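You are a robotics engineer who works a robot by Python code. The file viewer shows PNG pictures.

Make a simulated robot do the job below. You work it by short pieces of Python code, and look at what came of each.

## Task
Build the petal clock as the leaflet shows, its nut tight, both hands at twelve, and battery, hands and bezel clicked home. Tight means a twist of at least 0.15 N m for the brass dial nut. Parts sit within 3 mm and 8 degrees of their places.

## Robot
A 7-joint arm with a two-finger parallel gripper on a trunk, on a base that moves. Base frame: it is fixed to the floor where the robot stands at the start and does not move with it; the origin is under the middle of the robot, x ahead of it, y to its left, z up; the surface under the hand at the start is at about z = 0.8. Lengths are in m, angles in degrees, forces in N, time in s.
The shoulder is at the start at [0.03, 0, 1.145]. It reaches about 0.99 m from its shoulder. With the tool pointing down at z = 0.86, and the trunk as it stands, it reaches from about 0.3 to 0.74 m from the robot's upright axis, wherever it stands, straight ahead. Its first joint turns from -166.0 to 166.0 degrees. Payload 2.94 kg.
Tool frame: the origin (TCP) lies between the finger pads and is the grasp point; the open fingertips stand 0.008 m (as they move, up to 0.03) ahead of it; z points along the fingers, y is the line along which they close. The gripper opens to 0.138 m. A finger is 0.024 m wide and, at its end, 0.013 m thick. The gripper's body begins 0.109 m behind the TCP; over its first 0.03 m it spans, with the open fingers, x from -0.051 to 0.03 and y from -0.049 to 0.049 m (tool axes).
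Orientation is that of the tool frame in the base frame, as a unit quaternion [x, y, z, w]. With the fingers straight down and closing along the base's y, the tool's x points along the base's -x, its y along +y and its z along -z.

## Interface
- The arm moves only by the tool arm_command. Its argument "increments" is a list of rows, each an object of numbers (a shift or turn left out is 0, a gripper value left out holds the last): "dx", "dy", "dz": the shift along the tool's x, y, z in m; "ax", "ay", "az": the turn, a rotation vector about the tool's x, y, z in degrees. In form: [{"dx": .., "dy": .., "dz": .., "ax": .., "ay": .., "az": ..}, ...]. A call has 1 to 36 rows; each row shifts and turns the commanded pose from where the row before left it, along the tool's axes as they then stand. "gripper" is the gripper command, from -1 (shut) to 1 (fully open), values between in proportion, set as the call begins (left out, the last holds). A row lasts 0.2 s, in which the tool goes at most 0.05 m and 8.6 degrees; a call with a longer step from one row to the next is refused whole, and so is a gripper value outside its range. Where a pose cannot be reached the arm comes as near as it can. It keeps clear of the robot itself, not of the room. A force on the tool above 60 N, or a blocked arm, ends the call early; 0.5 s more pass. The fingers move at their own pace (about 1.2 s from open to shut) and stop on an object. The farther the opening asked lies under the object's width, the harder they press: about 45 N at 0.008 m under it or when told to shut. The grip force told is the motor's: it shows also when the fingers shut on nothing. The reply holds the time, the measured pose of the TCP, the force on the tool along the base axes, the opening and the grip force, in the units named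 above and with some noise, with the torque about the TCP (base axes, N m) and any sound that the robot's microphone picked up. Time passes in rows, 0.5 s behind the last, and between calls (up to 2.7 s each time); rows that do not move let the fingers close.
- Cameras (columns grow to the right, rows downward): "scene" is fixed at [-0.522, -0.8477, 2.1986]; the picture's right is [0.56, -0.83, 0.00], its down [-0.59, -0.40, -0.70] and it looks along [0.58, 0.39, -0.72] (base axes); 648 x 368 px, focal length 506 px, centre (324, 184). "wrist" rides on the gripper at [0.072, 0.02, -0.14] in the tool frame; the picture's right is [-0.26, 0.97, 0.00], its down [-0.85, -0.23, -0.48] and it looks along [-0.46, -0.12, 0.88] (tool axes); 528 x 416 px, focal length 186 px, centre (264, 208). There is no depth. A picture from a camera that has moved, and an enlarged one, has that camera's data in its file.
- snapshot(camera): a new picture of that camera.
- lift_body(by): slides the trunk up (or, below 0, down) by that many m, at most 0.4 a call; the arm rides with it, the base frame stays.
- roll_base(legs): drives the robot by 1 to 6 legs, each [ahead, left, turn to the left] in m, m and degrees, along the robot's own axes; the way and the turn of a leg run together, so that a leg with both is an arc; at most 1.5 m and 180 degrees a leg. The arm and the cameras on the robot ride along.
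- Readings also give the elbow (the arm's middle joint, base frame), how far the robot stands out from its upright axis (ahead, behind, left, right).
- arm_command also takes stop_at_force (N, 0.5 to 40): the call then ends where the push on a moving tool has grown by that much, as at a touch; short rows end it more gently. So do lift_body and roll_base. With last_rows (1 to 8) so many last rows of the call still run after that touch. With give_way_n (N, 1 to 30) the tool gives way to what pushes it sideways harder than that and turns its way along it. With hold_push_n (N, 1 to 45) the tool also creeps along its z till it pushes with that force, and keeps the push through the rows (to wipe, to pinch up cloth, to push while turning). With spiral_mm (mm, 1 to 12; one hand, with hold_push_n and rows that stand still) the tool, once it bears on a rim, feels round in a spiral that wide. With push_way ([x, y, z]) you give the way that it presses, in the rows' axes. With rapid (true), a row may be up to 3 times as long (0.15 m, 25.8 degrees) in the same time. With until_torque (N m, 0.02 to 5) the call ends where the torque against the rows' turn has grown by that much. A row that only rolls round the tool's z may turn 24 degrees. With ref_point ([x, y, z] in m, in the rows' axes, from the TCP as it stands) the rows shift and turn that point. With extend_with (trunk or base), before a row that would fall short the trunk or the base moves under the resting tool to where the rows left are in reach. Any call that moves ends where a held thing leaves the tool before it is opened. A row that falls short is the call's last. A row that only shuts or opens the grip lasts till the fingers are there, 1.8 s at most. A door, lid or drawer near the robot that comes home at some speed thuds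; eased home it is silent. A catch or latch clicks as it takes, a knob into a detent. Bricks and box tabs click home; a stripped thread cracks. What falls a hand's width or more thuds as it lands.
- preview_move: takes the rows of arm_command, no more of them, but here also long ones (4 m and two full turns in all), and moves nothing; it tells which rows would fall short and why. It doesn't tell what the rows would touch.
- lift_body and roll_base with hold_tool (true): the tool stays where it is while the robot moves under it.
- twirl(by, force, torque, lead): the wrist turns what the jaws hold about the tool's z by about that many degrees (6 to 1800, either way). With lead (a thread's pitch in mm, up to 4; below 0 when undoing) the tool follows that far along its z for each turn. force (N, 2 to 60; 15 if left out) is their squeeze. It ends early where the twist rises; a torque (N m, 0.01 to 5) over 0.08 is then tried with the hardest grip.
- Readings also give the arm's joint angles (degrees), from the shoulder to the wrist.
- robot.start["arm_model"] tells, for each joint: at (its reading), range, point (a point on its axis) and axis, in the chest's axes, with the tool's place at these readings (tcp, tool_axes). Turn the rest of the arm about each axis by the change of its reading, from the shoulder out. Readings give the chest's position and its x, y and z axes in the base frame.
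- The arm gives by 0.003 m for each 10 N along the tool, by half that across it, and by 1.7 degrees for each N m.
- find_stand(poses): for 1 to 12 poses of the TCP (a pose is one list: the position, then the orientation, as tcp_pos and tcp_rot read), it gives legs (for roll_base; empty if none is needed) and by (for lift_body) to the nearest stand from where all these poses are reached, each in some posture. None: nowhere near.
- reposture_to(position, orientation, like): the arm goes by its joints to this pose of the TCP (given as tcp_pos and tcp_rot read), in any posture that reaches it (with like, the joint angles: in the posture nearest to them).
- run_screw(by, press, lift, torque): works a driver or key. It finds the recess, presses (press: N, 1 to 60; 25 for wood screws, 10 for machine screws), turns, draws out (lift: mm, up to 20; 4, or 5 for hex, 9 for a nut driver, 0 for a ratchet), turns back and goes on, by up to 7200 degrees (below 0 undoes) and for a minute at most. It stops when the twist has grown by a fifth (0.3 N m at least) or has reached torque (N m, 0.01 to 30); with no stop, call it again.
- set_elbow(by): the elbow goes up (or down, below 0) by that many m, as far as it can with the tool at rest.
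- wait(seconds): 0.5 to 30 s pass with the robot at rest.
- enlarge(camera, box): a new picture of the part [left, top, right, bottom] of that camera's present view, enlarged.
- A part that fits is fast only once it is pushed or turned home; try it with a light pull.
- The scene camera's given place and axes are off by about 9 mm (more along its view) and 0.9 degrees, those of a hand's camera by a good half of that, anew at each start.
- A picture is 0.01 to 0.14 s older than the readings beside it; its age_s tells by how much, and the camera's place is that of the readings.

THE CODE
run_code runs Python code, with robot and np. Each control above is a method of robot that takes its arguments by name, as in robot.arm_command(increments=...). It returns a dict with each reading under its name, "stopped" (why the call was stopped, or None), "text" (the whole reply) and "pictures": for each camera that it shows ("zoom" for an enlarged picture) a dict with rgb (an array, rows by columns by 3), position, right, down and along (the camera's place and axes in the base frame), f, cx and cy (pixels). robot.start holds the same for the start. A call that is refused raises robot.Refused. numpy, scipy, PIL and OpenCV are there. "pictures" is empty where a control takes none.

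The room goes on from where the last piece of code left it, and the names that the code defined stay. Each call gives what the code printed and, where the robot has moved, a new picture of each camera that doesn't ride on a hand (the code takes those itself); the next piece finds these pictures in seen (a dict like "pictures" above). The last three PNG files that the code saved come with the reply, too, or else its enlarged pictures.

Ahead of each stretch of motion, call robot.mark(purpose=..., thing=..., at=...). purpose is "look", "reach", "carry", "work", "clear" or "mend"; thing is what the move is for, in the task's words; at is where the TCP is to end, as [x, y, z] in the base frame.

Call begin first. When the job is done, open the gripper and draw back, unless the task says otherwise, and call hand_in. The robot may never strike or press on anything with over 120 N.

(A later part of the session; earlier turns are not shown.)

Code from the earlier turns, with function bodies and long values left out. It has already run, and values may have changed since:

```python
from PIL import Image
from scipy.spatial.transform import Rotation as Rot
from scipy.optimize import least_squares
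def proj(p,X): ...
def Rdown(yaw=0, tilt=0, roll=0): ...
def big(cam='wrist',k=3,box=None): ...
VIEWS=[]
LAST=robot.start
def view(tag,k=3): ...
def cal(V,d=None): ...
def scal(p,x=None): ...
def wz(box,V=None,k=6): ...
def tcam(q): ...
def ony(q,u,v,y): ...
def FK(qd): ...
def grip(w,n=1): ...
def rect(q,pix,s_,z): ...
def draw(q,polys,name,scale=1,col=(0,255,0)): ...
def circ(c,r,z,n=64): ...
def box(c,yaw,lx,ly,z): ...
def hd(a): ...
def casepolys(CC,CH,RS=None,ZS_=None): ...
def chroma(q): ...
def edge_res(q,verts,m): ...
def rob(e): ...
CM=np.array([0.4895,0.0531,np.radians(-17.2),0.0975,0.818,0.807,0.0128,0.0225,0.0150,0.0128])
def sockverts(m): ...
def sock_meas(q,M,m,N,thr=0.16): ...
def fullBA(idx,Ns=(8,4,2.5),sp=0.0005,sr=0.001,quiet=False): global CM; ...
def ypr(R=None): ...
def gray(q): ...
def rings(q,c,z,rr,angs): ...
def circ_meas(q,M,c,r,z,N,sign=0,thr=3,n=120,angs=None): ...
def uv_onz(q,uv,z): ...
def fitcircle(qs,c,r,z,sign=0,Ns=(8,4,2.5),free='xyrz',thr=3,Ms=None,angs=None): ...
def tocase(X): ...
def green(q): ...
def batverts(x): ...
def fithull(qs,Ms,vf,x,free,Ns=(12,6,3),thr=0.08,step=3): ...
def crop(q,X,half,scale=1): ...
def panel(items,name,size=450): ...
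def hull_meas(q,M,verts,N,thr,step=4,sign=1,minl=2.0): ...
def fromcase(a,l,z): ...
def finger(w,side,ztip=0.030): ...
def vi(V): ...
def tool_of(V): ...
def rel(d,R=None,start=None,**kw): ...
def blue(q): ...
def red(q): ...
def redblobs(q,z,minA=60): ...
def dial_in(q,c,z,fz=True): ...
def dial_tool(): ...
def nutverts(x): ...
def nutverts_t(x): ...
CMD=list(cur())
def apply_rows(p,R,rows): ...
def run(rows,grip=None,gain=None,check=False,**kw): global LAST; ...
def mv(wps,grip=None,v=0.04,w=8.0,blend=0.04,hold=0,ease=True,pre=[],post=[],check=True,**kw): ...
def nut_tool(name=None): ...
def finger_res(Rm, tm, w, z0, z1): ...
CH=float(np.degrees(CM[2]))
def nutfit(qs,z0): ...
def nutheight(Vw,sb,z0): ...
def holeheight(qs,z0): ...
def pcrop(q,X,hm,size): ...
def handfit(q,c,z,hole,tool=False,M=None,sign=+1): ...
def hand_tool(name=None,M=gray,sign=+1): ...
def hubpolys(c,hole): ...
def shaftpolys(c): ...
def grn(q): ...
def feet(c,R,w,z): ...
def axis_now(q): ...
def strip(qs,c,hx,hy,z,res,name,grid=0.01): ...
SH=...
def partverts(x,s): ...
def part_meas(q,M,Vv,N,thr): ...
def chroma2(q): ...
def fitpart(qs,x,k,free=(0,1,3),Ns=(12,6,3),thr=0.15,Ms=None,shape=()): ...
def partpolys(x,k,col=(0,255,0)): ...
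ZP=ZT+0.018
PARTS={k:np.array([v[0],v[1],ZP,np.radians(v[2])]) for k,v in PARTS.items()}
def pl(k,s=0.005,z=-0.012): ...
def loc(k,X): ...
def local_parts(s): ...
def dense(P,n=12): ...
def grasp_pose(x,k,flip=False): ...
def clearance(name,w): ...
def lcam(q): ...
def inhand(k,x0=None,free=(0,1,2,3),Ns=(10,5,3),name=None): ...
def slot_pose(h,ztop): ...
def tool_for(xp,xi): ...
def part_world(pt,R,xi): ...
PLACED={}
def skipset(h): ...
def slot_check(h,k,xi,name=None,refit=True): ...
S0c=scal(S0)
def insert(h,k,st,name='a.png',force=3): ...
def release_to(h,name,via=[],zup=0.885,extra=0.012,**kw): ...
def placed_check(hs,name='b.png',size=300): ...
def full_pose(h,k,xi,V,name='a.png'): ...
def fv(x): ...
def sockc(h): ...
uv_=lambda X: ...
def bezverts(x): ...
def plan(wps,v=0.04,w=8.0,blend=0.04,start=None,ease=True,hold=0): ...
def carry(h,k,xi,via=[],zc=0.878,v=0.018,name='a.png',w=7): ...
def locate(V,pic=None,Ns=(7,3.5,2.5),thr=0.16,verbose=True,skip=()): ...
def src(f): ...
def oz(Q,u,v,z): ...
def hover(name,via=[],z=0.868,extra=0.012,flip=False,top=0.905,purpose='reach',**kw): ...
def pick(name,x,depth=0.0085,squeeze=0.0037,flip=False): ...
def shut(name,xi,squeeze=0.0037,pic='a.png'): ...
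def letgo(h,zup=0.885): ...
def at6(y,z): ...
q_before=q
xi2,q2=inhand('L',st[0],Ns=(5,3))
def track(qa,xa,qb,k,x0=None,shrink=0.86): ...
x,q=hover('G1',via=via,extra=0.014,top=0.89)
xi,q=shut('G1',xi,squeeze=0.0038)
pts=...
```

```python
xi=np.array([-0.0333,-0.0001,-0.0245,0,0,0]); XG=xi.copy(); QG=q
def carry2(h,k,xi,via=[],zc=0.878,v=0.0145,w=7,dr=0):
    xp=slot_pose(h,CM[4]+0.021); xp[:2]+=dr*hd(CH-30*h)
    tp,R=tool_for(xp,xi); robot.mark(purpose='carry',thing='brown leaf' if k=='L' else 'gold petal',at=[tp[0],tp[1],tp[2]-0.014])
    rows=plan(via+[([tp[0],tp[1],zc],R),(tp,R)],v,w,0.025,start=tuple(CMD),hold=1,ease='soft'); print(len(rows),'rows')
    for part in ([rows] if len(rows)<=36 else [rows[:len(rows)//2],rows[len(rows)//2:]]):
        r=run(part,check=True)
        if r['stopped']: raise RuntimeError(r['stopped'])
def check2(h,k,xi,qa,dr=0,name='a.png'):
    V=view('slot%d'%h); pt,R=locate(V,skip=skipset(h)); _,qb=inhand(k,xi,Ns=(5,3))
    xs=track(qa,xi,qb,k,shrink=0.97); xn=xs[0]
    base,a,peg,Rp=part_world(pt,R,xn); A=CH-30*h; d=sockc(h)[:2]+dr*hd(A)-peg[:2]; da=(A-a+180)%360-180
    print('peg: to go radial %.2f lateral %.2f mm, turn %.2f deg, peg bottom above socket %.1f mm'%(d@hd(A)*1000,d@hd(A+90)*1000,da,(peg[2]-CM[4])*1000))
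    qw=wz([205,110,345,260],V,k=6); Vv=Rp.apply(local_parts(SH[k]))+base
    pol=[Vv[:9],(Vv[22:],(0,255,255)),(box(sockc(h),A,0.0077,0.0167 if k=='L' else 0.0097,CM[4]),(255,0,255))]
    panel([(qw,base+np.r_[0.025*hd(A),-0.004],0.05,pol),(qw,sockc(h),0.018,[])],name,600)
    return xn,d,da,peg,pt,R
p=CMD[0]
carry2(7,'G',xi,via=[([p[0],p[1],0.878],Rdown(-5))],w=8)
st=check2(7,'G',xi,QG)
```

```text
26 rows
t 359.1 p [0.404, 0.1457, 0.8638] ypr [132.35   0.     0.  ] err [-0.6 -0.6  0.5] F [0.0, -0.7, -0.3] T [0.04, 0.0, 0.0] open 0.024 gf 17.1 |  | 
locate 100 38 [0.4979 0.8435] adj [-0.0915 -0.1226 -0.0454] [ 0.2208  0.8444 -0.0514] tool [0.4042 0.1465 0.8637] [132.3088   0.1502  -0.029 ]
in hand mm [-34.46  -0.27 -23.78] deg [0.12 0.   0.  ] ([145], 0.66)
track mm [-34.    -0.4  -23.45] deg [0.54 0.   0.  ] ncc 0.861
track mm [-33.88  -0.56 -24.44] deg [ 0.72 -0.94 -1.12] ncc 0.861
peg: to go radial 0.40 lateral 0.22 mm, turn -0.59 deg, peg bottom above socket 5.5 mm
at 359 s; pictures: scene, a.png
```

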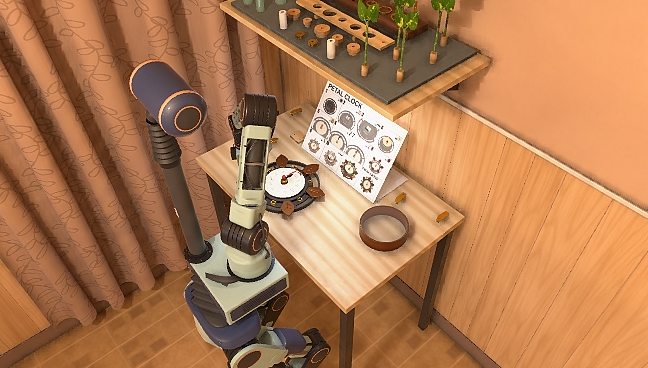

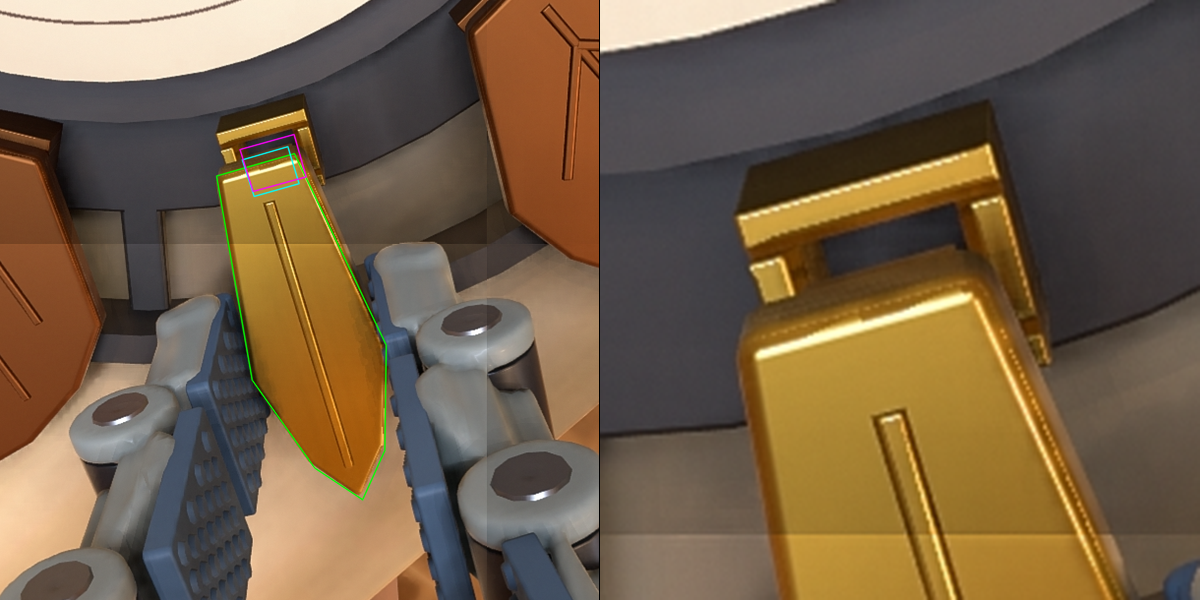

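```python
def insert2(h,k,st,qa,xa,d=None,da=None,dr=0,force=3):
    xi,d0,da0,peg,pt,R=st; A=CH-30*h
    d=d0 if d is None else (d[0]*hd(A)+d[1]*hd(A+90))/1000; da=da0 if da is None else da
    p,Rc_=CMD; Rn_=Rot.from_euler('z',da*0.9,degrees=True)*Rc_
    arm=peg[:2]-pt[:2]; sw=np.radians(da*0.9)*np.array([-arm[1],arm[0]]); dd=d*0.9-sw; gap=peg[2]-CM[4]
    robot.mark(purpose='carry',thing='gold petal',at=[p[0]+dd[0],p[1]+dd[1],0.85])
    r=mv([(p+np.r_[dd,-max(0.001,gap-0.003)],Rn_),(p+np.r_[dd,-(gap+0.014)],Rn_)],v=0.002,w=1,blend=0,ease=False,stop_at_force=force,gain=0)
    return check2(h,k,xa,qa,dr)
st=insert2(7,'G',st,QG,XG,d=(0.0,0.15),da=-0.4)
```

```text
t 361.2 p [0.4043, 0.1462, 0.8522] ypr [131.84  -0.26  -0.01] err [-0.1  0.1  0. ] F [-0.6, 1.5, 0.3] T [0.06, 0.04, -0.02] open 0.024 gf 16.9 | stopped in row 8: the force on the tool changed by as much a | 
locate 94 34 [0.3397 0.8743] adj [-0.0111 -0.0563 -0.0857] [ 0.1029  0.4283 -0.347 ] tool [0.4044 0.1466 0.8519] [131.7568  -0.2102  -0.0457]
in hand mm [-33.4   -1.53 -27.32] deg [1.08 0.   0.  ] ([137], 0.64)
track mm [-34.69  -1.03 -22.7 ] deg [1.66 0.   0.  ] ncc 0.686
track mm [-35.18  -1.08 -21.48] deg [ 1.86 -1.75  1.13] ncc 0.688
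peg: to go radial 0.91 lateral 0.66 mm, turn -1.15 deg, peg bottom above socket -5.8 mm
at 361 s; pictures: scene, a.png
```

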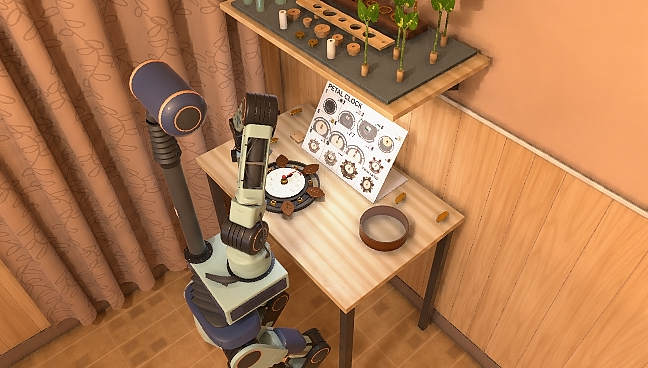

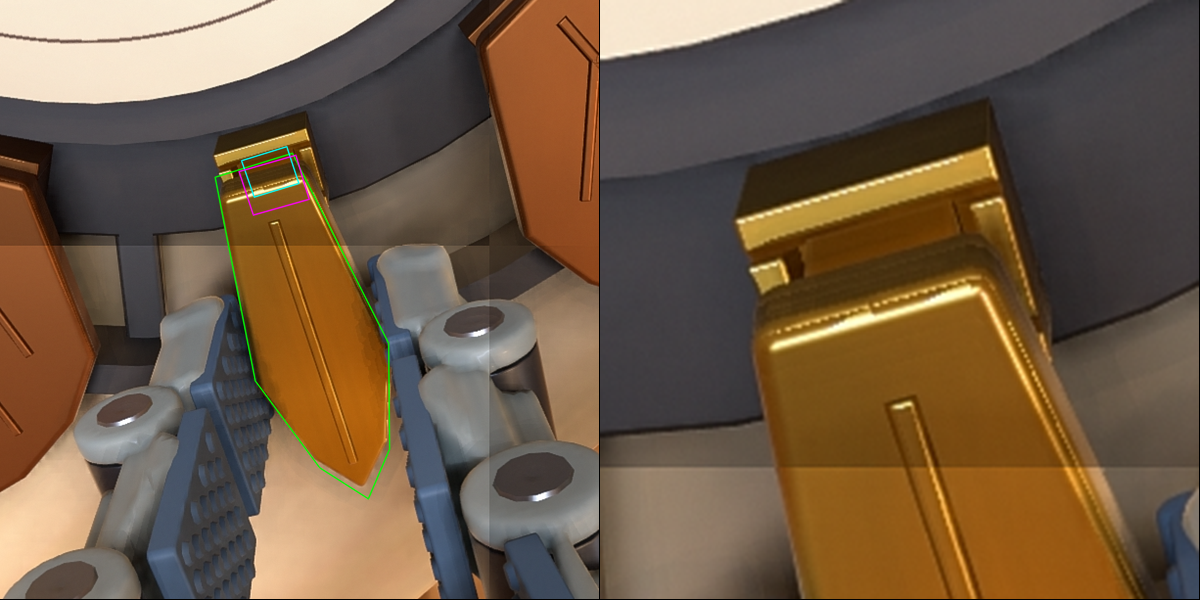

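```python
_,qb=inhand('G',XG,Ns=(5,3))
res=[]
for pit in (6,10,14):
    x0=XG.copy(); x0[5]=np.radians(pit); x0[2]+=0.034*np.sin(x0[5]); x0[0]+=0.034*(1-np.cos(x0[5]))-0.003*np.sin(x0[5])*(-1)
    xs=track(QG,XG,qb,'G',x0,shrink=0.97); res.append(xs[1])
Image.fromarray(np.hstack([np.asarray(QG['rgb'])[130:500,170:440],np.asarray(qb['rgb'])[130:500,170:440]])).resize((1620,1110),Image.LANCZOS).save('b.png')
```

```text
in hand mm [-33.39  -1.53 -27.34] deg [1.08 0.   0.  ] ([137], 0.66)
track mm [-32.1   -1.03 -21.32] deg [1.19 0.   6.  ] ncc 0.839
track mm [-31.79  -1.15 -22.09] deg [ 1.43 -3.04  5.84] ncc 0.841
track mm [-33.    -0.38 -16.6 ] deg [ 0.67  0.   10.  ] ncc 0.841
track mm [-32.65  -0.61 -18.43] deg [ 0.95 -0.91  7.84] ncc 0.855
track mm [-31.94  -0.27 -15.91] deg [ 0.22  0.   14.  ] ncc 0.765
track mm [-31.99  -0.91 -20.55] deg [ 1.13 -1.17  7.01] ncc 0.851
at 361 s; pictures: b.png
```

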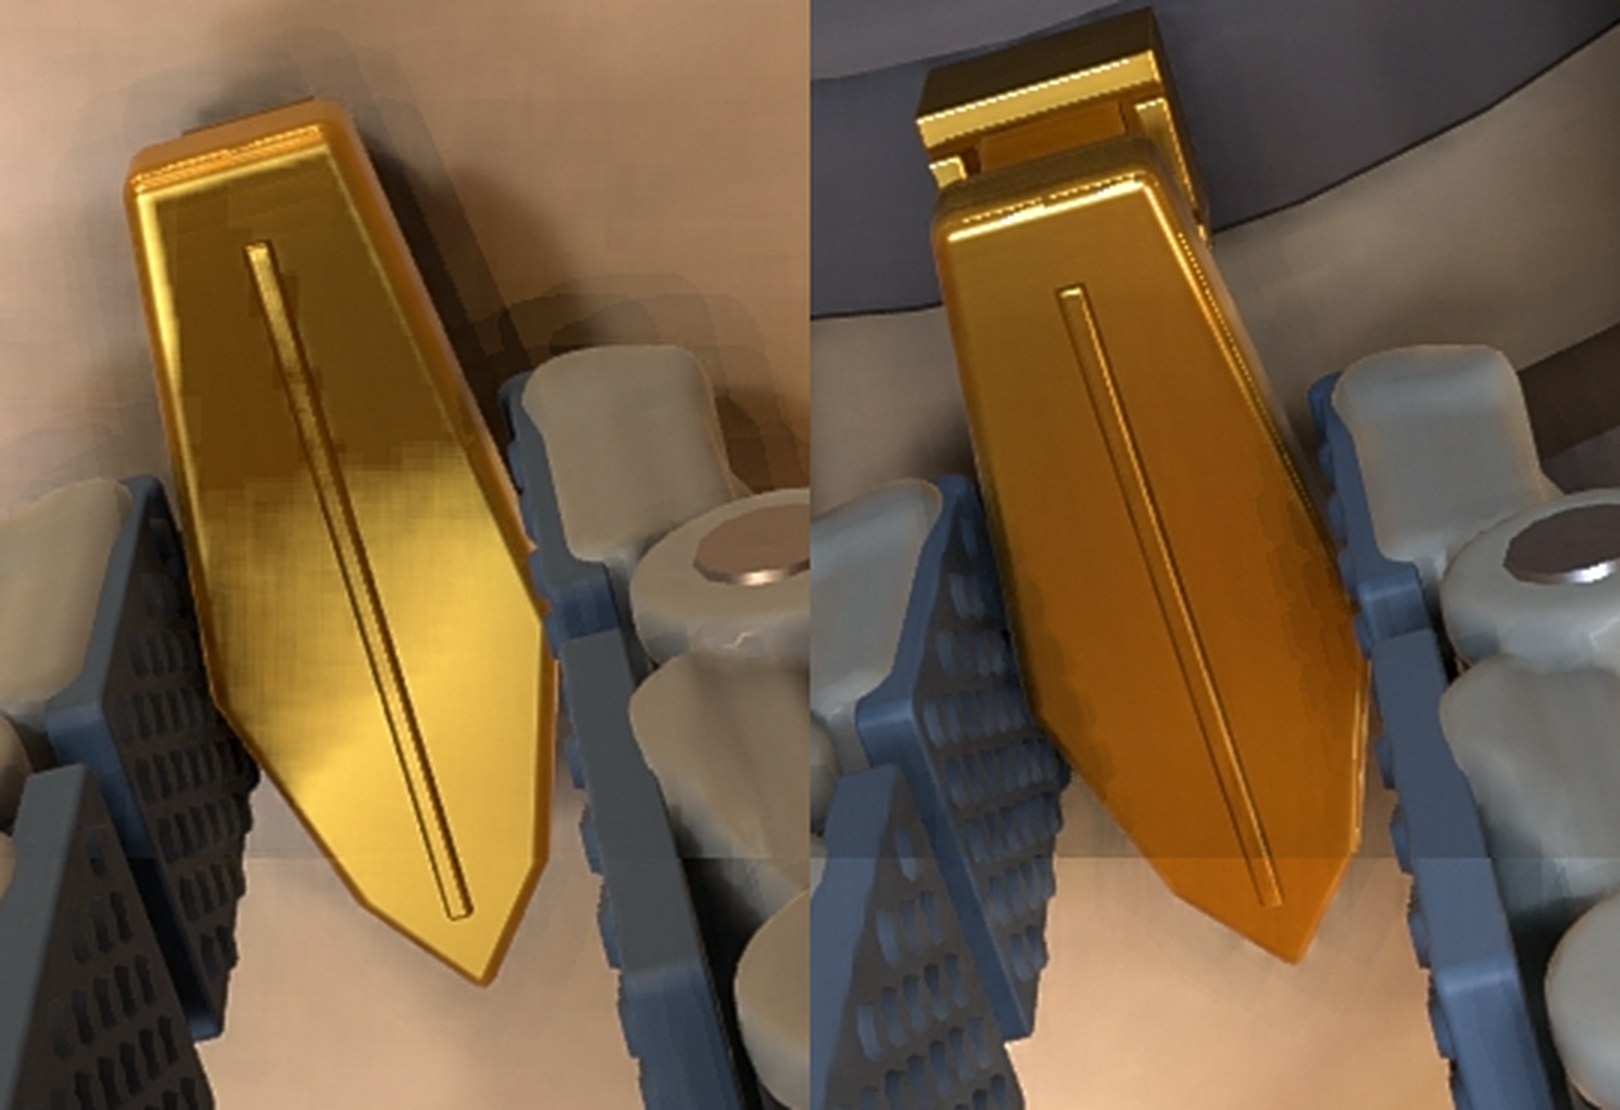

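```python
c=np.asarray(q2['rgb'])[0:120,415:545]; A1=np.array(Image.fromarray(c).resize((780,720),Image.LANCZOS))
c=np.asarray(qb['rgb'])[120:240,190:320]; A2=np.array(Image.fromarray(c).resize((780,720),Image.LANCZOS))
Image.fromarray(np.hstack([A1,A2])).save('b.png')
print([ (v['tag'],v['rgb'].shape) for v in VIEWS[-6:]])
```

```text
[('righted', (416, 528, 3)), ('slot8', (1248, 1584, 3)), ('slot8', (1248, 1584, 3)), ('over G1', (416, 528, 3)), ('slot7', (1248, 1584, 3)), ('slot7', (1248, 1584, 3))]
at 361 s; pictures: b.png
```

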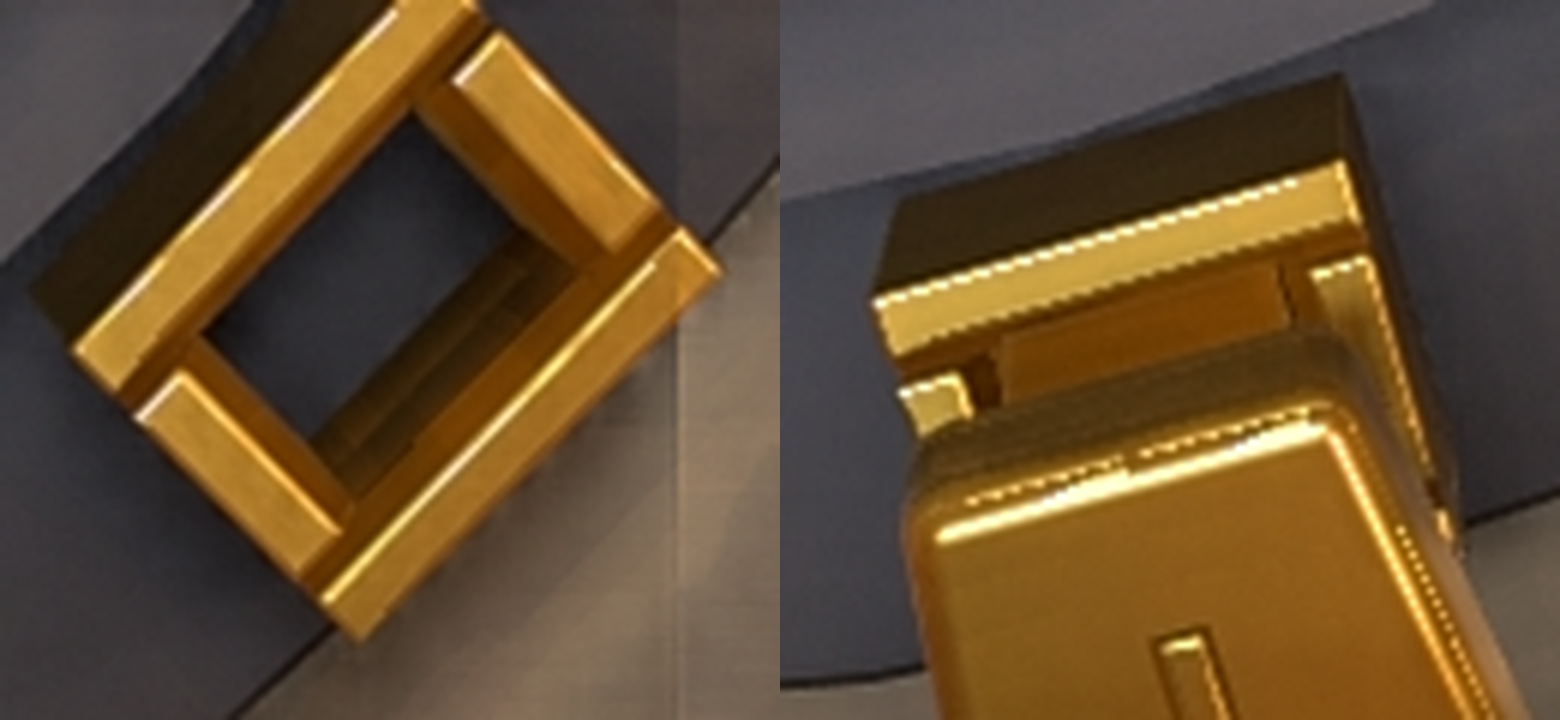

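```python
zt=0.8178-0.8642
P=lambda u,v,dz=0: oz(q2,415+u/6,v/6,zt+dz)[:2]*1000
o=(P(183,372)+P(341,535)+P(452,82)+P(615,253))/4; er=(P(341,535)-P(183,372)+P(615,253)-P(452,82)); er/=np.linalg.norm(er); el=np.array([-er[1],er[0]])
for n,(u,v,dz) in dict(iw_a=(72,352,0),iw_b=(117,392,0),iw_ch1=(205,333,-0.0012),iw_ch2=(413,105,-0.0012),l1=(135,420,0),l2=(183,372,0),l3=(341,535,0),l4=(300,578,0),r1=(452,82,0),r2=(497,32,0),r3=(660,205,0),r4=(615,253,0),o1=(320,603,0),o2=(360,642,0),o3=(723,272,0),o4=(683,228,0),och1=(352,500,-0.0012),och2=(575,275,-0.0012)).items():
    d=P(u,v,dz)-o; print(n,round(d@er,2),round(d@el,2))
# present picture: socket in tool frame
zt2=0.8178-0.8519
Q=lambda u,v,z: oz(qb,190+(u-780)/6,120+v/6,z)[:2]*1000
print('inner wall outer top edge',Q(872,300,zt2),Q(1343,160,zt2),'inner top edge',Q(897,357,zt2),Q(1360,222,zt2))
print('side wall inner corners',Q(960,376,zt2),Q(1312,270,zt2))
print('peg back edges at socket top',Q(998,345,zt2-0.001),Q(1283,265,zt2-0.001))
# pitch about the grip line from the vein ends, tip and base corners
mp={'v0':(257,243,0.0003),'v1':(461,916,0.0003),'tip':(484,988,-0.001),'wl':(218,705,-0.001),'nr':(549,862,-0.001),'nl':(362,903,-0.001)}
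ob={'v0':(1071,288),'v1':(1272,903),'tip':(1295,965),'wl':(1036,712),'nr':(1358,848),'nl':(1174,893)}
X=np.array([oz(QG,170+u/3,130+v/3,-0.0232+dz) for u,v,dz in mp.values()]); U=np.array([(170+(u-810)/3,130+v/3) for u,v in ob.values()])
G0=np.array([0.0022,0,-0.026])
def tf(y,X): return Rot.from_rotvec([0,y[0],y[1]]).apply(X-G0)+G0+y[2:5]
s=least_squares(lambda y:np.r_[(proj(qb,tf(y,X))-U).ravel(),y[2:5]/0.0003*0.7],np.zeros(5),x_scale=[.01,.01,.001,.001,.001]); y=s.x
print(np.degrees(y[:2]),y[2:]*1000,np.round(s.fun,1))
print('peg back bottom',tf(y,np.array([[-0.031,0,-0.0412]]))*1000,'socket top z',zt2)
```

```text
iw_a -6.9 -7.84
iw_b -4.92 -7.72
iw_ch1 -3.85 -4.57
iw_ch2 -3.98 4.62
l1 -3.86 -7.93
l2 -3.78 -5.86
l3 3.79 -5.92
l4 3.8 -7.75
r1 -3.85 5.86
r2 -3.89 7.8
r3 3.82 7.84
r4 3.85 5.92
o1 4.88 -7.86
o2 6.79 -7.83
o3 6.86 7.85
o4 4.89 7.88
och1 3.56 -4.93
och2 3.72 4.66
inner wall outer top edge [-34.9157  -8.2357] [-35.1518   7.427 ] inner top edge [-32.9459  -8.0426] [-33.1214   7.4091]
side wall inner corners [-31.8117  -6.2911] [-32.059    5.5232]
peg back edges at socket top [-32.1845  -4.9555] [-32.2012   4.5921]
[8.4384 0.0065] [0.48   0.0603 0.1105] [ 0.3 -0.6  0.4 -0.  -0.3 -0.5 -1.3  0.9  0.5  0.5  0.3 -0.8  1.1  0.1  0.3]
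peg back bottom [[-32.3911   0.0565 -36.053 ]] socket top z -0.03410000000000002
at 361 s; pictures: none, as the robot has not moved
```

```python
p,Rc=CMD; Rl=Rc*Rot.from_quat([0,1,0,0]).inv(); piv=p+Rl.apply([-0.0324,0,-0.036]); ax=Rl.apply([0,1,0]); A=CH-210
wps=[]
for t in (1/3,2/3,1):
    Rr=Rot.from_rotvec(-np.radians(8.3)*t*ax); wps.append((piv+Rr.apply(p-piv)+np.r_[0.0003*t*hd(A),0],Rr*Rc))
robot.mark(purpose='mend',thing='gold petal',at=list(wps[-1][0]))
r=mv(wps,v=0.003,w=2.2,blend=0,ease=False,hold=1,gain=0)
V=view('lev'); pt,R=locate(V,skip=skipset(7)); _,qc=inhand('G',XG,Ns=(5,3))
Image.fromarray(np.hstack([np.asarray(qb['rgb'])[100:500,170:440],np.asarray(qc['rgb'])[100:500,170:440]])).resize((1620,1200),Image.LANCZOS).save('b.png')
```

```text
t 362.6 p [0.4088, 0.1419, 0.8553] ypr [131.97  -8.21  -0.11] err [ 0.9 -0.3 -1.2] F [-0.7, 0.1, 1.2] T [0.0, 0.01, -0.04] open 0.024 gf 17.0 |  | 
locate 82 19 [0.4058 1.2307] adj [ 0.0103 -0.0488  0.0242] [0.4483 1.099  0.4505] tool [0.4092 0.143  0.8558] [131.9966  -8.1853  -0.1525]
in hand mm [-32.86  -1.59 -27.58] deg [1.16 0.   0.  ] ([128], 0.6)
at 363 s; pictures: scene, b.png
```

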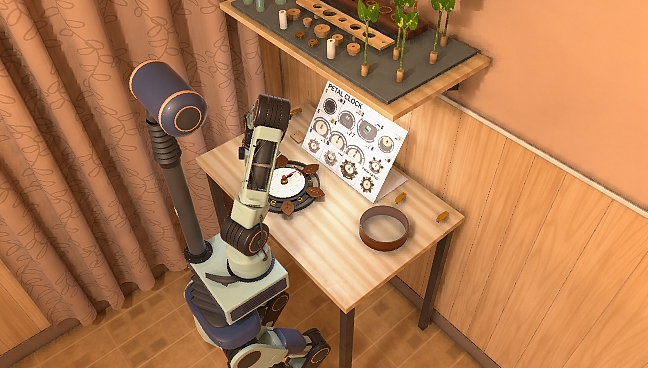

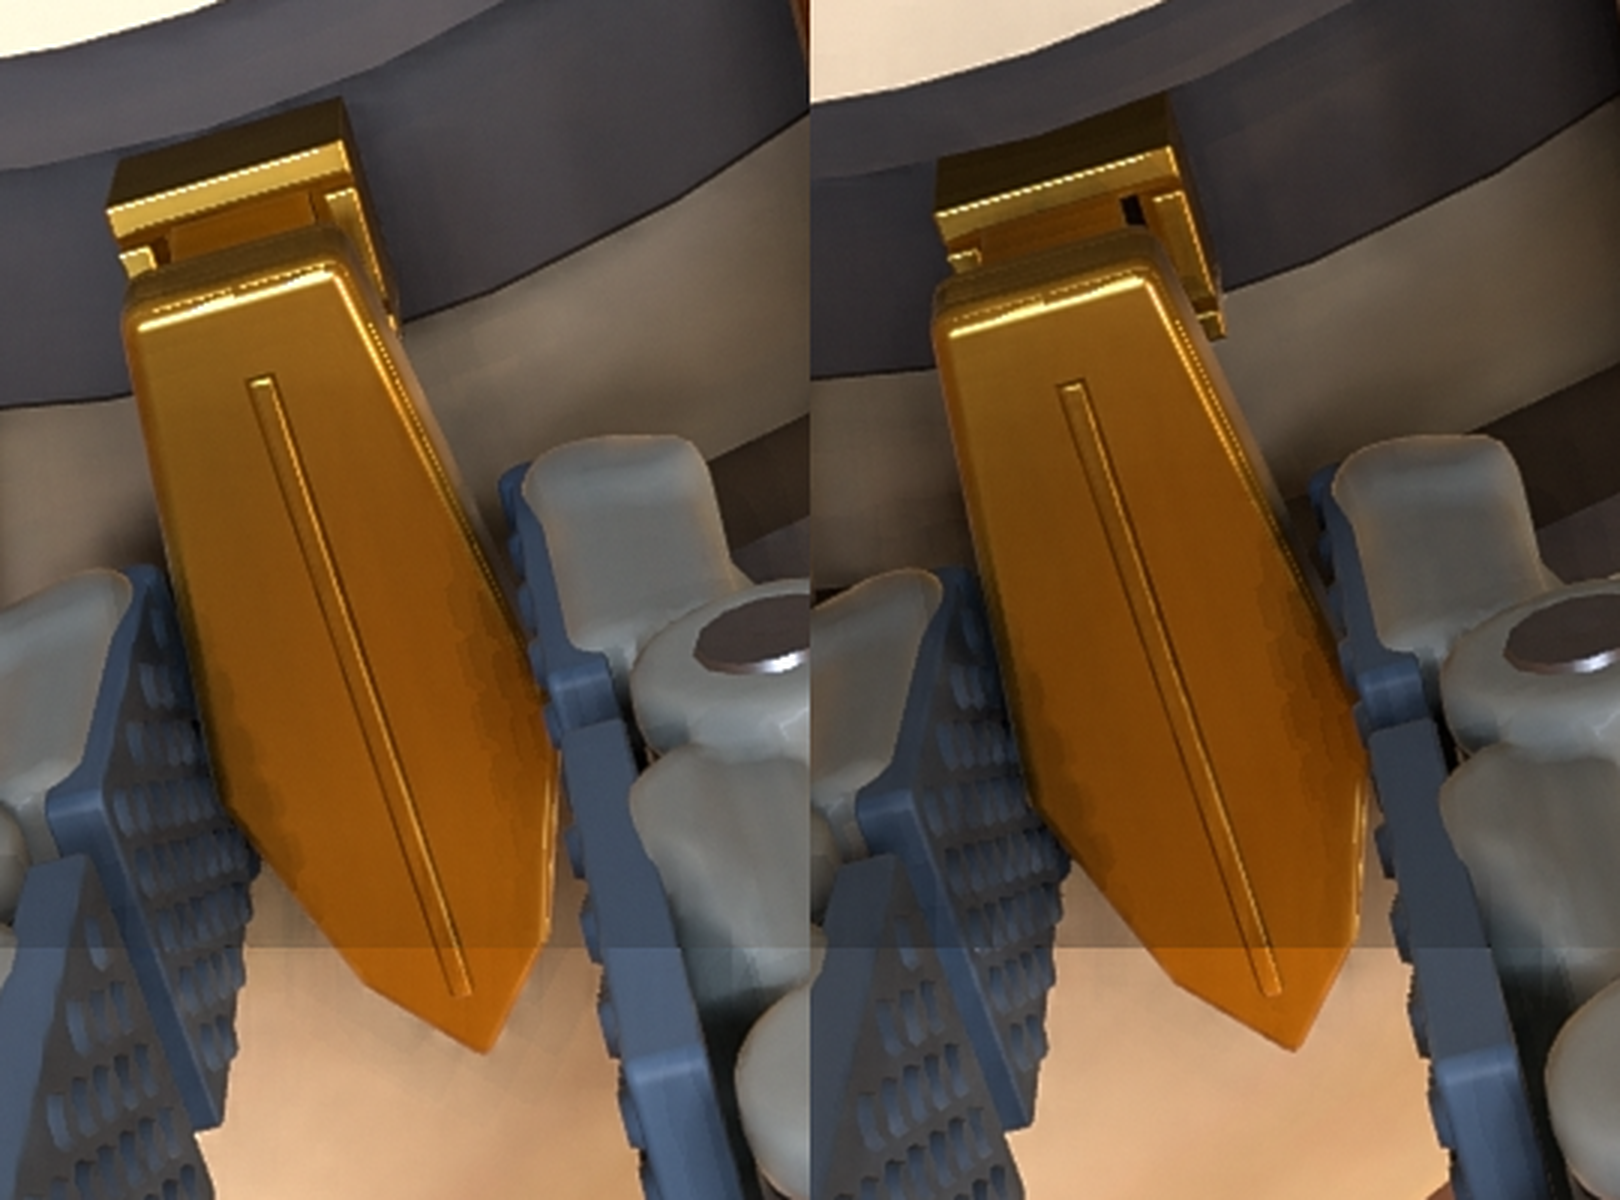

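```python
qz=lcam(wz([225,145,313,214],k=6)); 
c=np.asarray(qz['rgb'])[0:200,80:260]; Image.fromarray(c).resize((1080,1200),Image.BICUBIC).save('b.png')
print(proj(qz,np.array([[-0.032,0,-0.036]])))
```

```text
[[181.627  114.3075]]
at 363 s; pictures: b.png
```

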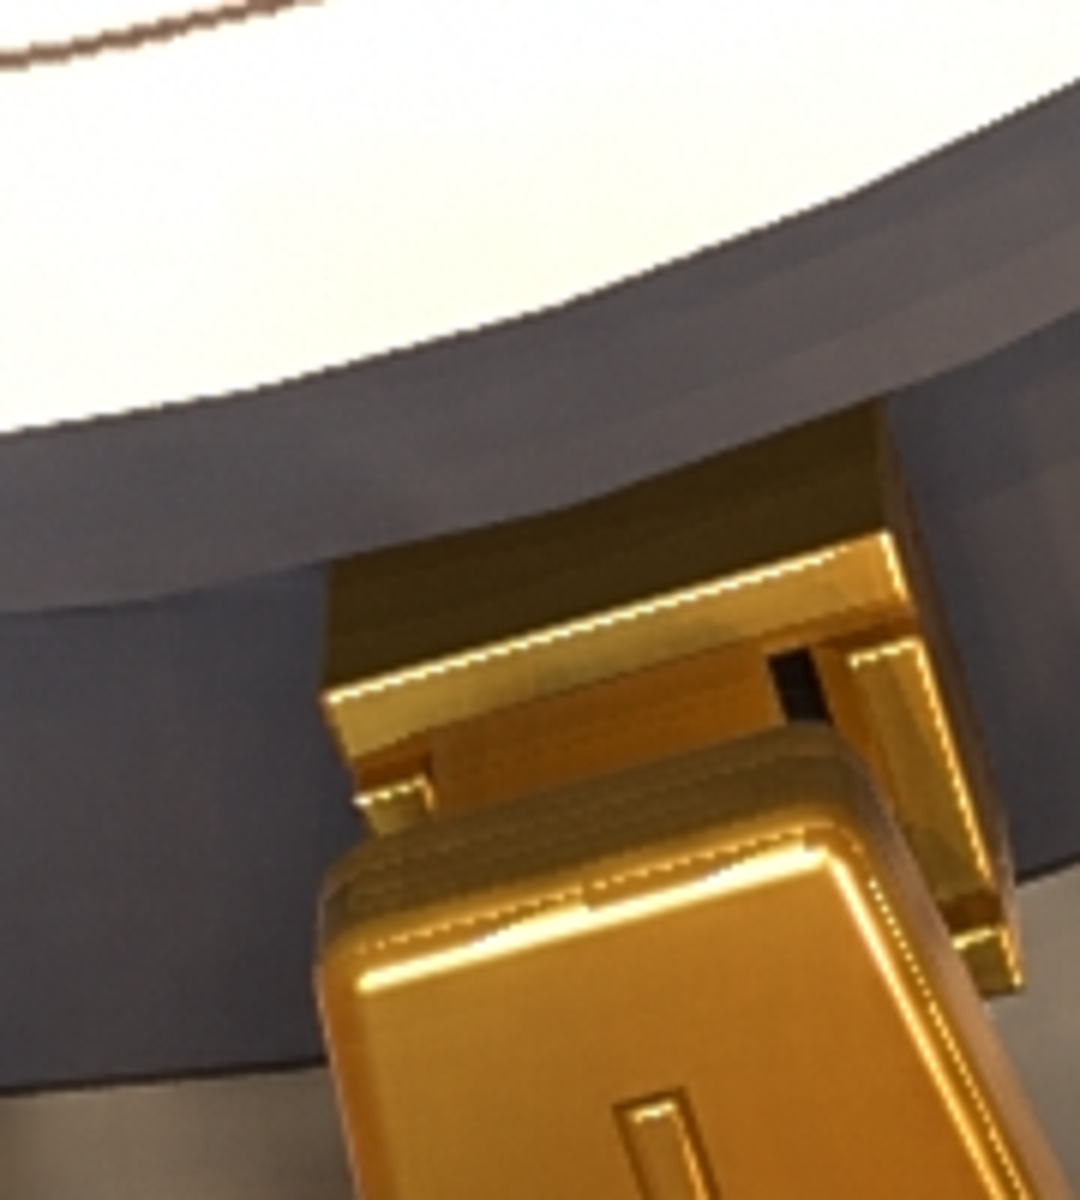

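```python
def peek(name='b.png',box_=[225,145,313,214],crop_=(80,0,260,200)):
    V=view('pk',k=1); VIEWS.pop(); qz=lcam(wz(box_,V,k=6)); l,t,r_,b=crop_
    Image.fromarray(np.asarray(qz['rgb'])[t:b,l:r_]).resize(((r_-l)*5,(b-t)*5),Image.BICUBIC).save(name); return qz
p,Rc=CMD; Rl=Rc*Rot.from_quat([0,1,0,0]).inv(); piv=p+Rl.apply([-0.0324,0,-0.034]); ax=Rl.apply([0,1,0])
Rr=Rot.from_rotvec(-np.radians(1.5)*ax); p1=piv+Rr.apply(p-piv)+np.r_[0.0009*hd(A)+0.0009*hd(A+90),0]
robot.mark(purpose='mend',thing='gold petal',at=[p1[0],p1[1],0.85])
r=mv([(p1,Rr*Rc),(p1-[0,0,0.0025],Rr*Rc)],v=0.0012,w=1,blend=0,ease=False,hold=1,gain=0,grip=0.0163)
qz=peek()
```

```text
t 363.9 p [0.4071, 0.1425, 0.8538] ypr [131.92  -9.7   -0.07] err [-0.2  1.  -0.9] F [-2.7, 2.5, 2.6] T [0.02, 0.0, 0.0] open 0.024 gf 34.1 |  |
at 364 s; pictures: scene, b.png
```

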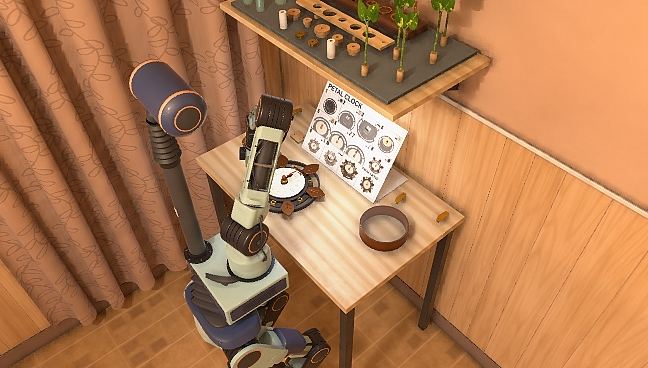

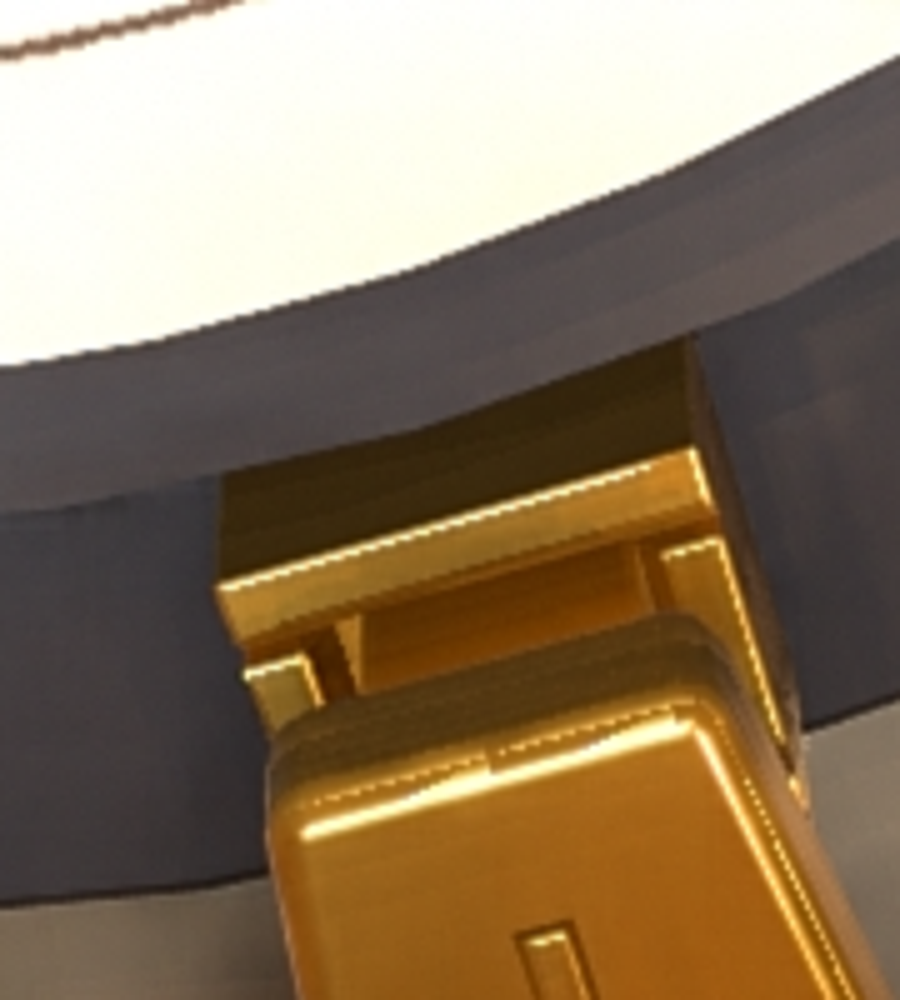

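```python
p,Rc=CMD; p1=p+np.r_[0.0011*hd(A)-0.0005*hd(A+90),-0.0004]
r=mv([(p1,Rc),(p1-[0,0,0.002],Rc)],v=0.001,w=1,blend=0,ease=False,hold=2,gain=0)
qz=peek()
```

```text
t 365.2 p [0.4065, 0.1427, 0.8511] ypr [131.91  -9.66   0.04] err [-0.5  0.  -1.2] F [0.4, -0.5, -0.4] T [0.04, 0.03, 0.02] open 0.024 gf 34.2 |  | mean force: [-0.25, -0.17, -0.18]
at 365 s; pictures: scene, b.png
```

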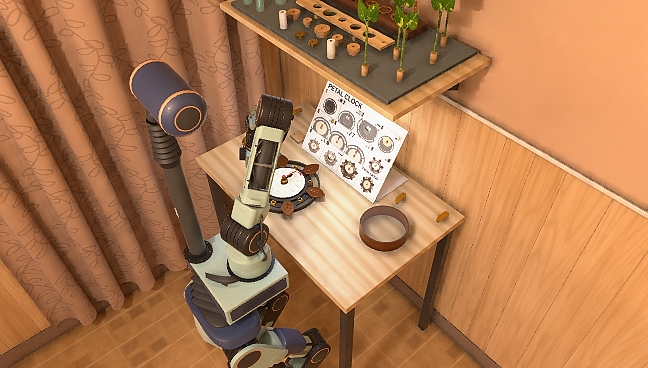

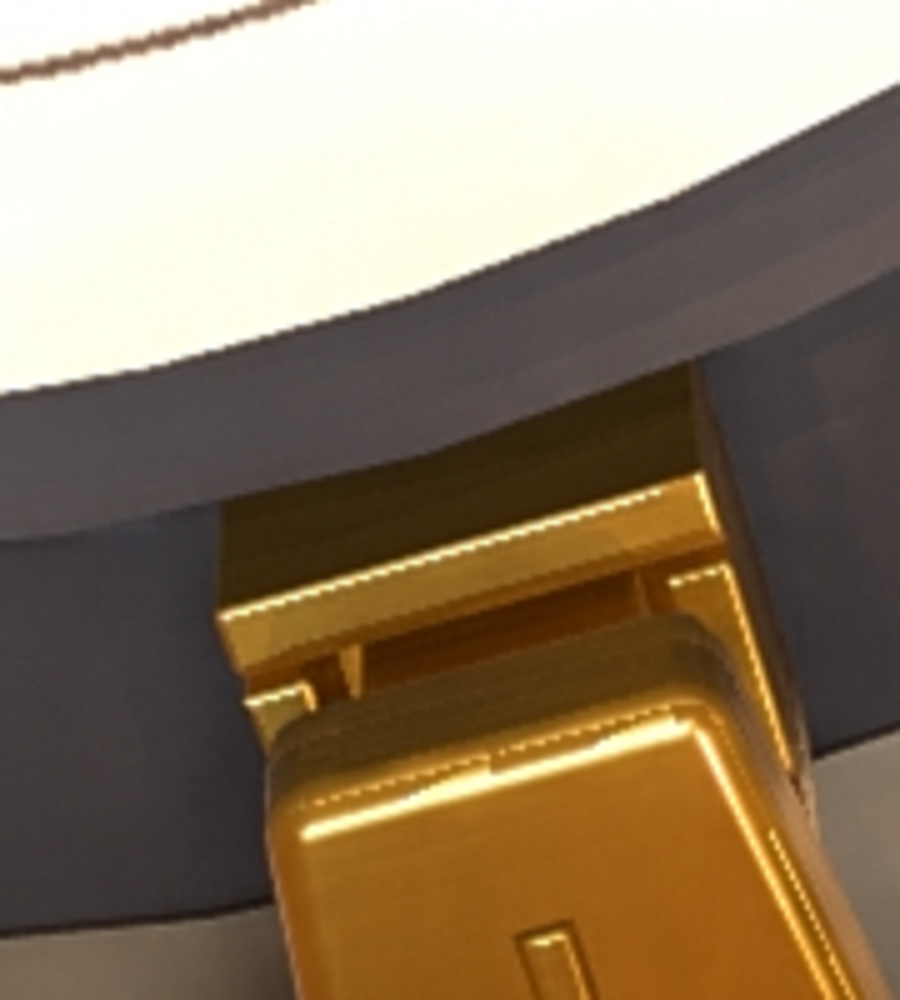

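```python
p,Rc=CMD
robot.mark(purpose='carry',thing='gold petal',at=[p[0],p[1],0.845])
r=mv([(p-[0,0,0.009],Rc)],v=0.0015,w=1,blend=0,ease=False,gain=0,stop_at_force=3)
qz=peek()
```

```text
t 366.6 p [0.4072, 0.1435, 0.8499] ypr [131.91  -9.55  -0.01] err [0.2 0.8 0. ] F [0.6, 0.1, 1.8] T [-0.01, -0.05, 0.03] open 0.024 gf 33.7 | stopped in row 4: the force on the tool changed by as much a |
at 367 s; pictures: scene, b.png
```

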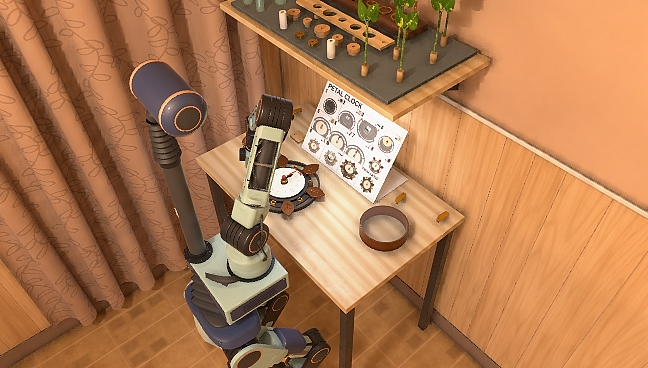

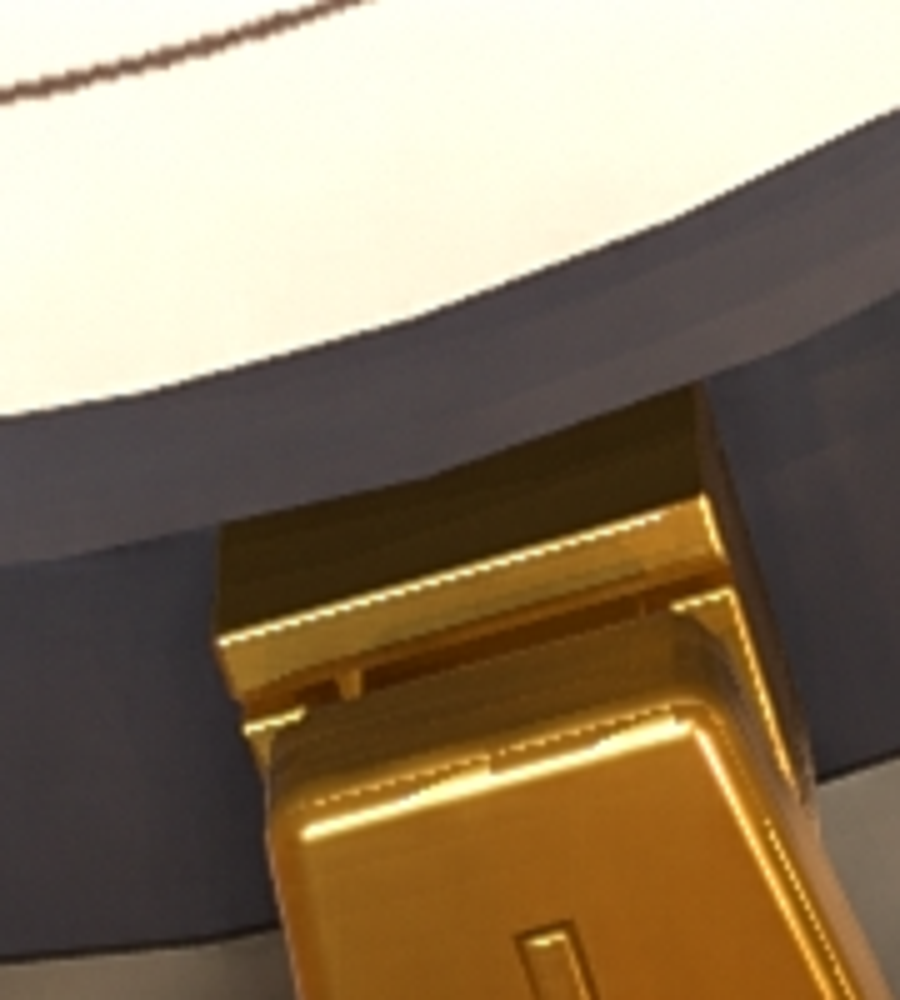

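```python
PLACED[7]=True; p=CMD[0]; robot.mark(purpose='clear',thing='gold petal',at=[p[0],p[1],p[2]+0.02])
r=mv([([p[0],p[1],p[2]+0.02],Rdown(CH-210,tilt=-4))],grip=0.034,v=0.012,pre=[dict(dz=0.0)],ease=False,gain=0)
def seated(h,name='a.png'):
    k='L' if h%2==0 else 'G'; A=CH-30*h
    V=view('after%d'%h); pt,R=locate(V,skip=skipset(h)); x0=slot_pose(h,0.8238); x0[:2]-=0.0007*hd(A)
    c=x0[:3]+np.r_[0.03*hd(A),0]; u=proj(cal(V),c)/3; qw=wz([u[0]-44,u[1]-52,u[0]+44,u[1]+52],V,k=6)
    u=proj(S0c,c); sb=scal(big('scene',6,[*(u-17),*(u+17)]))
    o=fitpart([qw],np.r_[x0,0,0],k,free=(0,1,2,3),Ns=(10,6,3)); d=o[0][:3]-x0[:3]
    print('slot',h,'radial %.1f lateral %.1f up %.1f turn %.1f'%(d[:2]@hd(A)*1000,d[:2]@hd(A+90)*1000,d[2]*1000,np.degrees(o[0][3]-x0[3])),o[2:])
    panel([(qw,c,0.042,[partverts(x0,SH[k])[:9]]),(sb,c,0.045,[partverts(x0,SH[k])[:9]])],name,700); return qw,sb
qw,sb=seated(7)
```

```text
t 367.9 p [0.4071, 0.1421, 0.8689] ypr [132.21   3.78   0.33] err [ 0.1 -0.6 -1. ] F [0.4, -0.3, 0.0] T [0.02, -0.01, -0.02] open 0.0338 gf 0.0 |  | 
locate 125 40 [0.4213 0.7746] adj [-0.093  -0.1622 -0.032 ] [0.7227 1.4214 0.4521] tool [0.4078 0.1435 0.8694] [132.178    3.9585   0.2726]
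slot 7 radial -0.4 lateral -0.6 up 0.0 turn -0.1 ([160], 0.64)
at 368 s; pictures: scene, a.png
```

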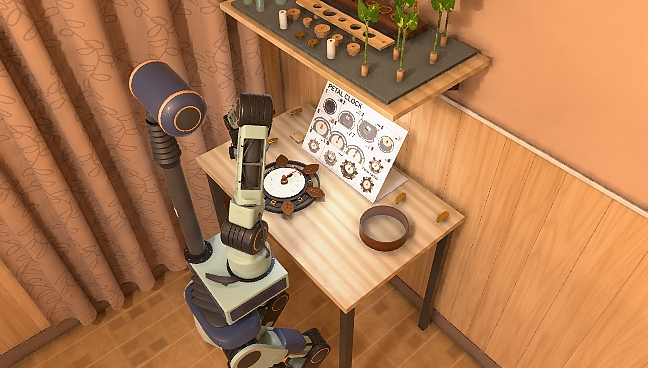

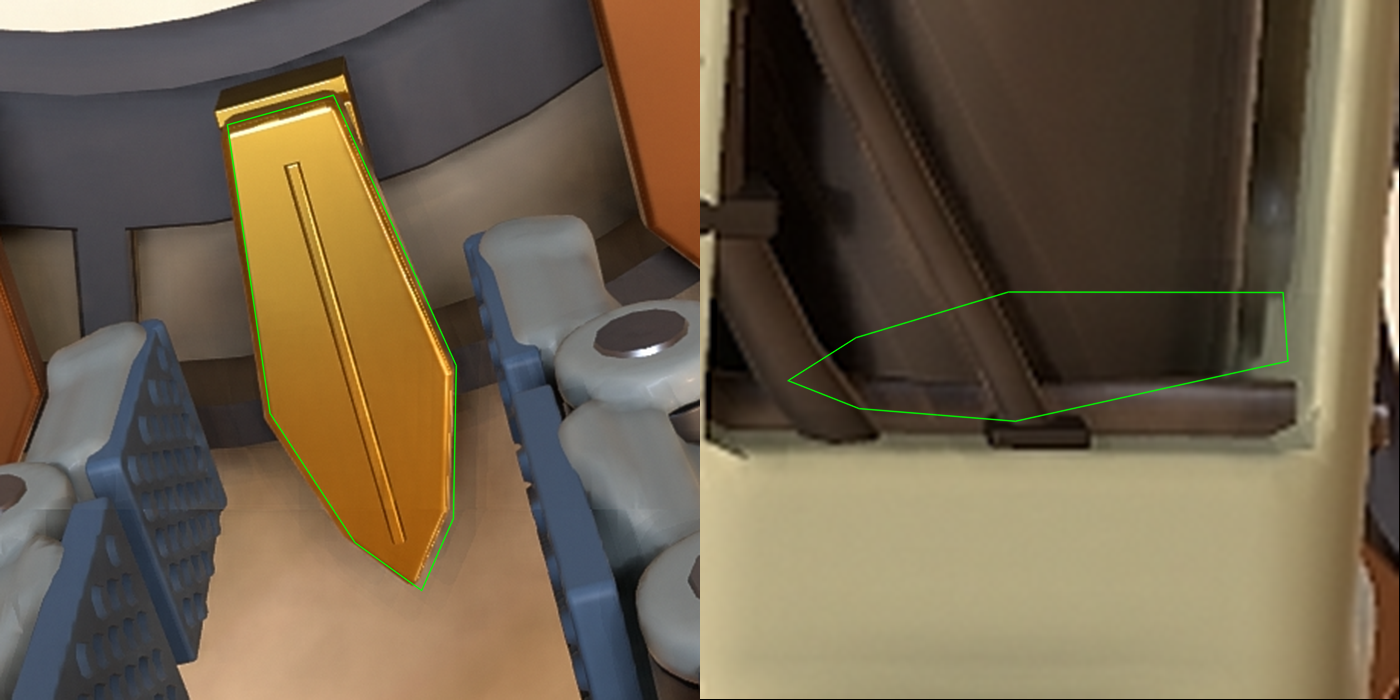

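```python
p=CMD[0]
x,q=hover('G3',via=[([p[0]+0.005,p[1]+0.005,0.885],Rdown(137))],extra=0.014,top=0.89,z=0.864)
draw(q,partpolys(x,'G'),'a.png'); print(LAST['text'].split('joint angles')[1][:150])
```

```text
t 370.5 p [0.6045, 0.3484, 0.8612] ypr [-164.48   -0.21   -0.14] err [-0.1 -1.2 -2.8] F [0.3, 0.1, 0.8] T [0.0, -0.03, -0.01] open 0.0375 gf 0.0 |  | 
G3 seen [0.6398 0.3597] -164.06194600226686 shift [1.3596 0.5804] ([149], 0.36)
: [-47.8, 69.0, 44.3, 38.0, -40.8, 82.7, -140.2]
elbow: [0.3875, 0.0738, 1.151]
joints allow a turn about the tool's z of: [330.0, -30.0]
trunk travel
at 370 s; pictures: scene, a.png
```

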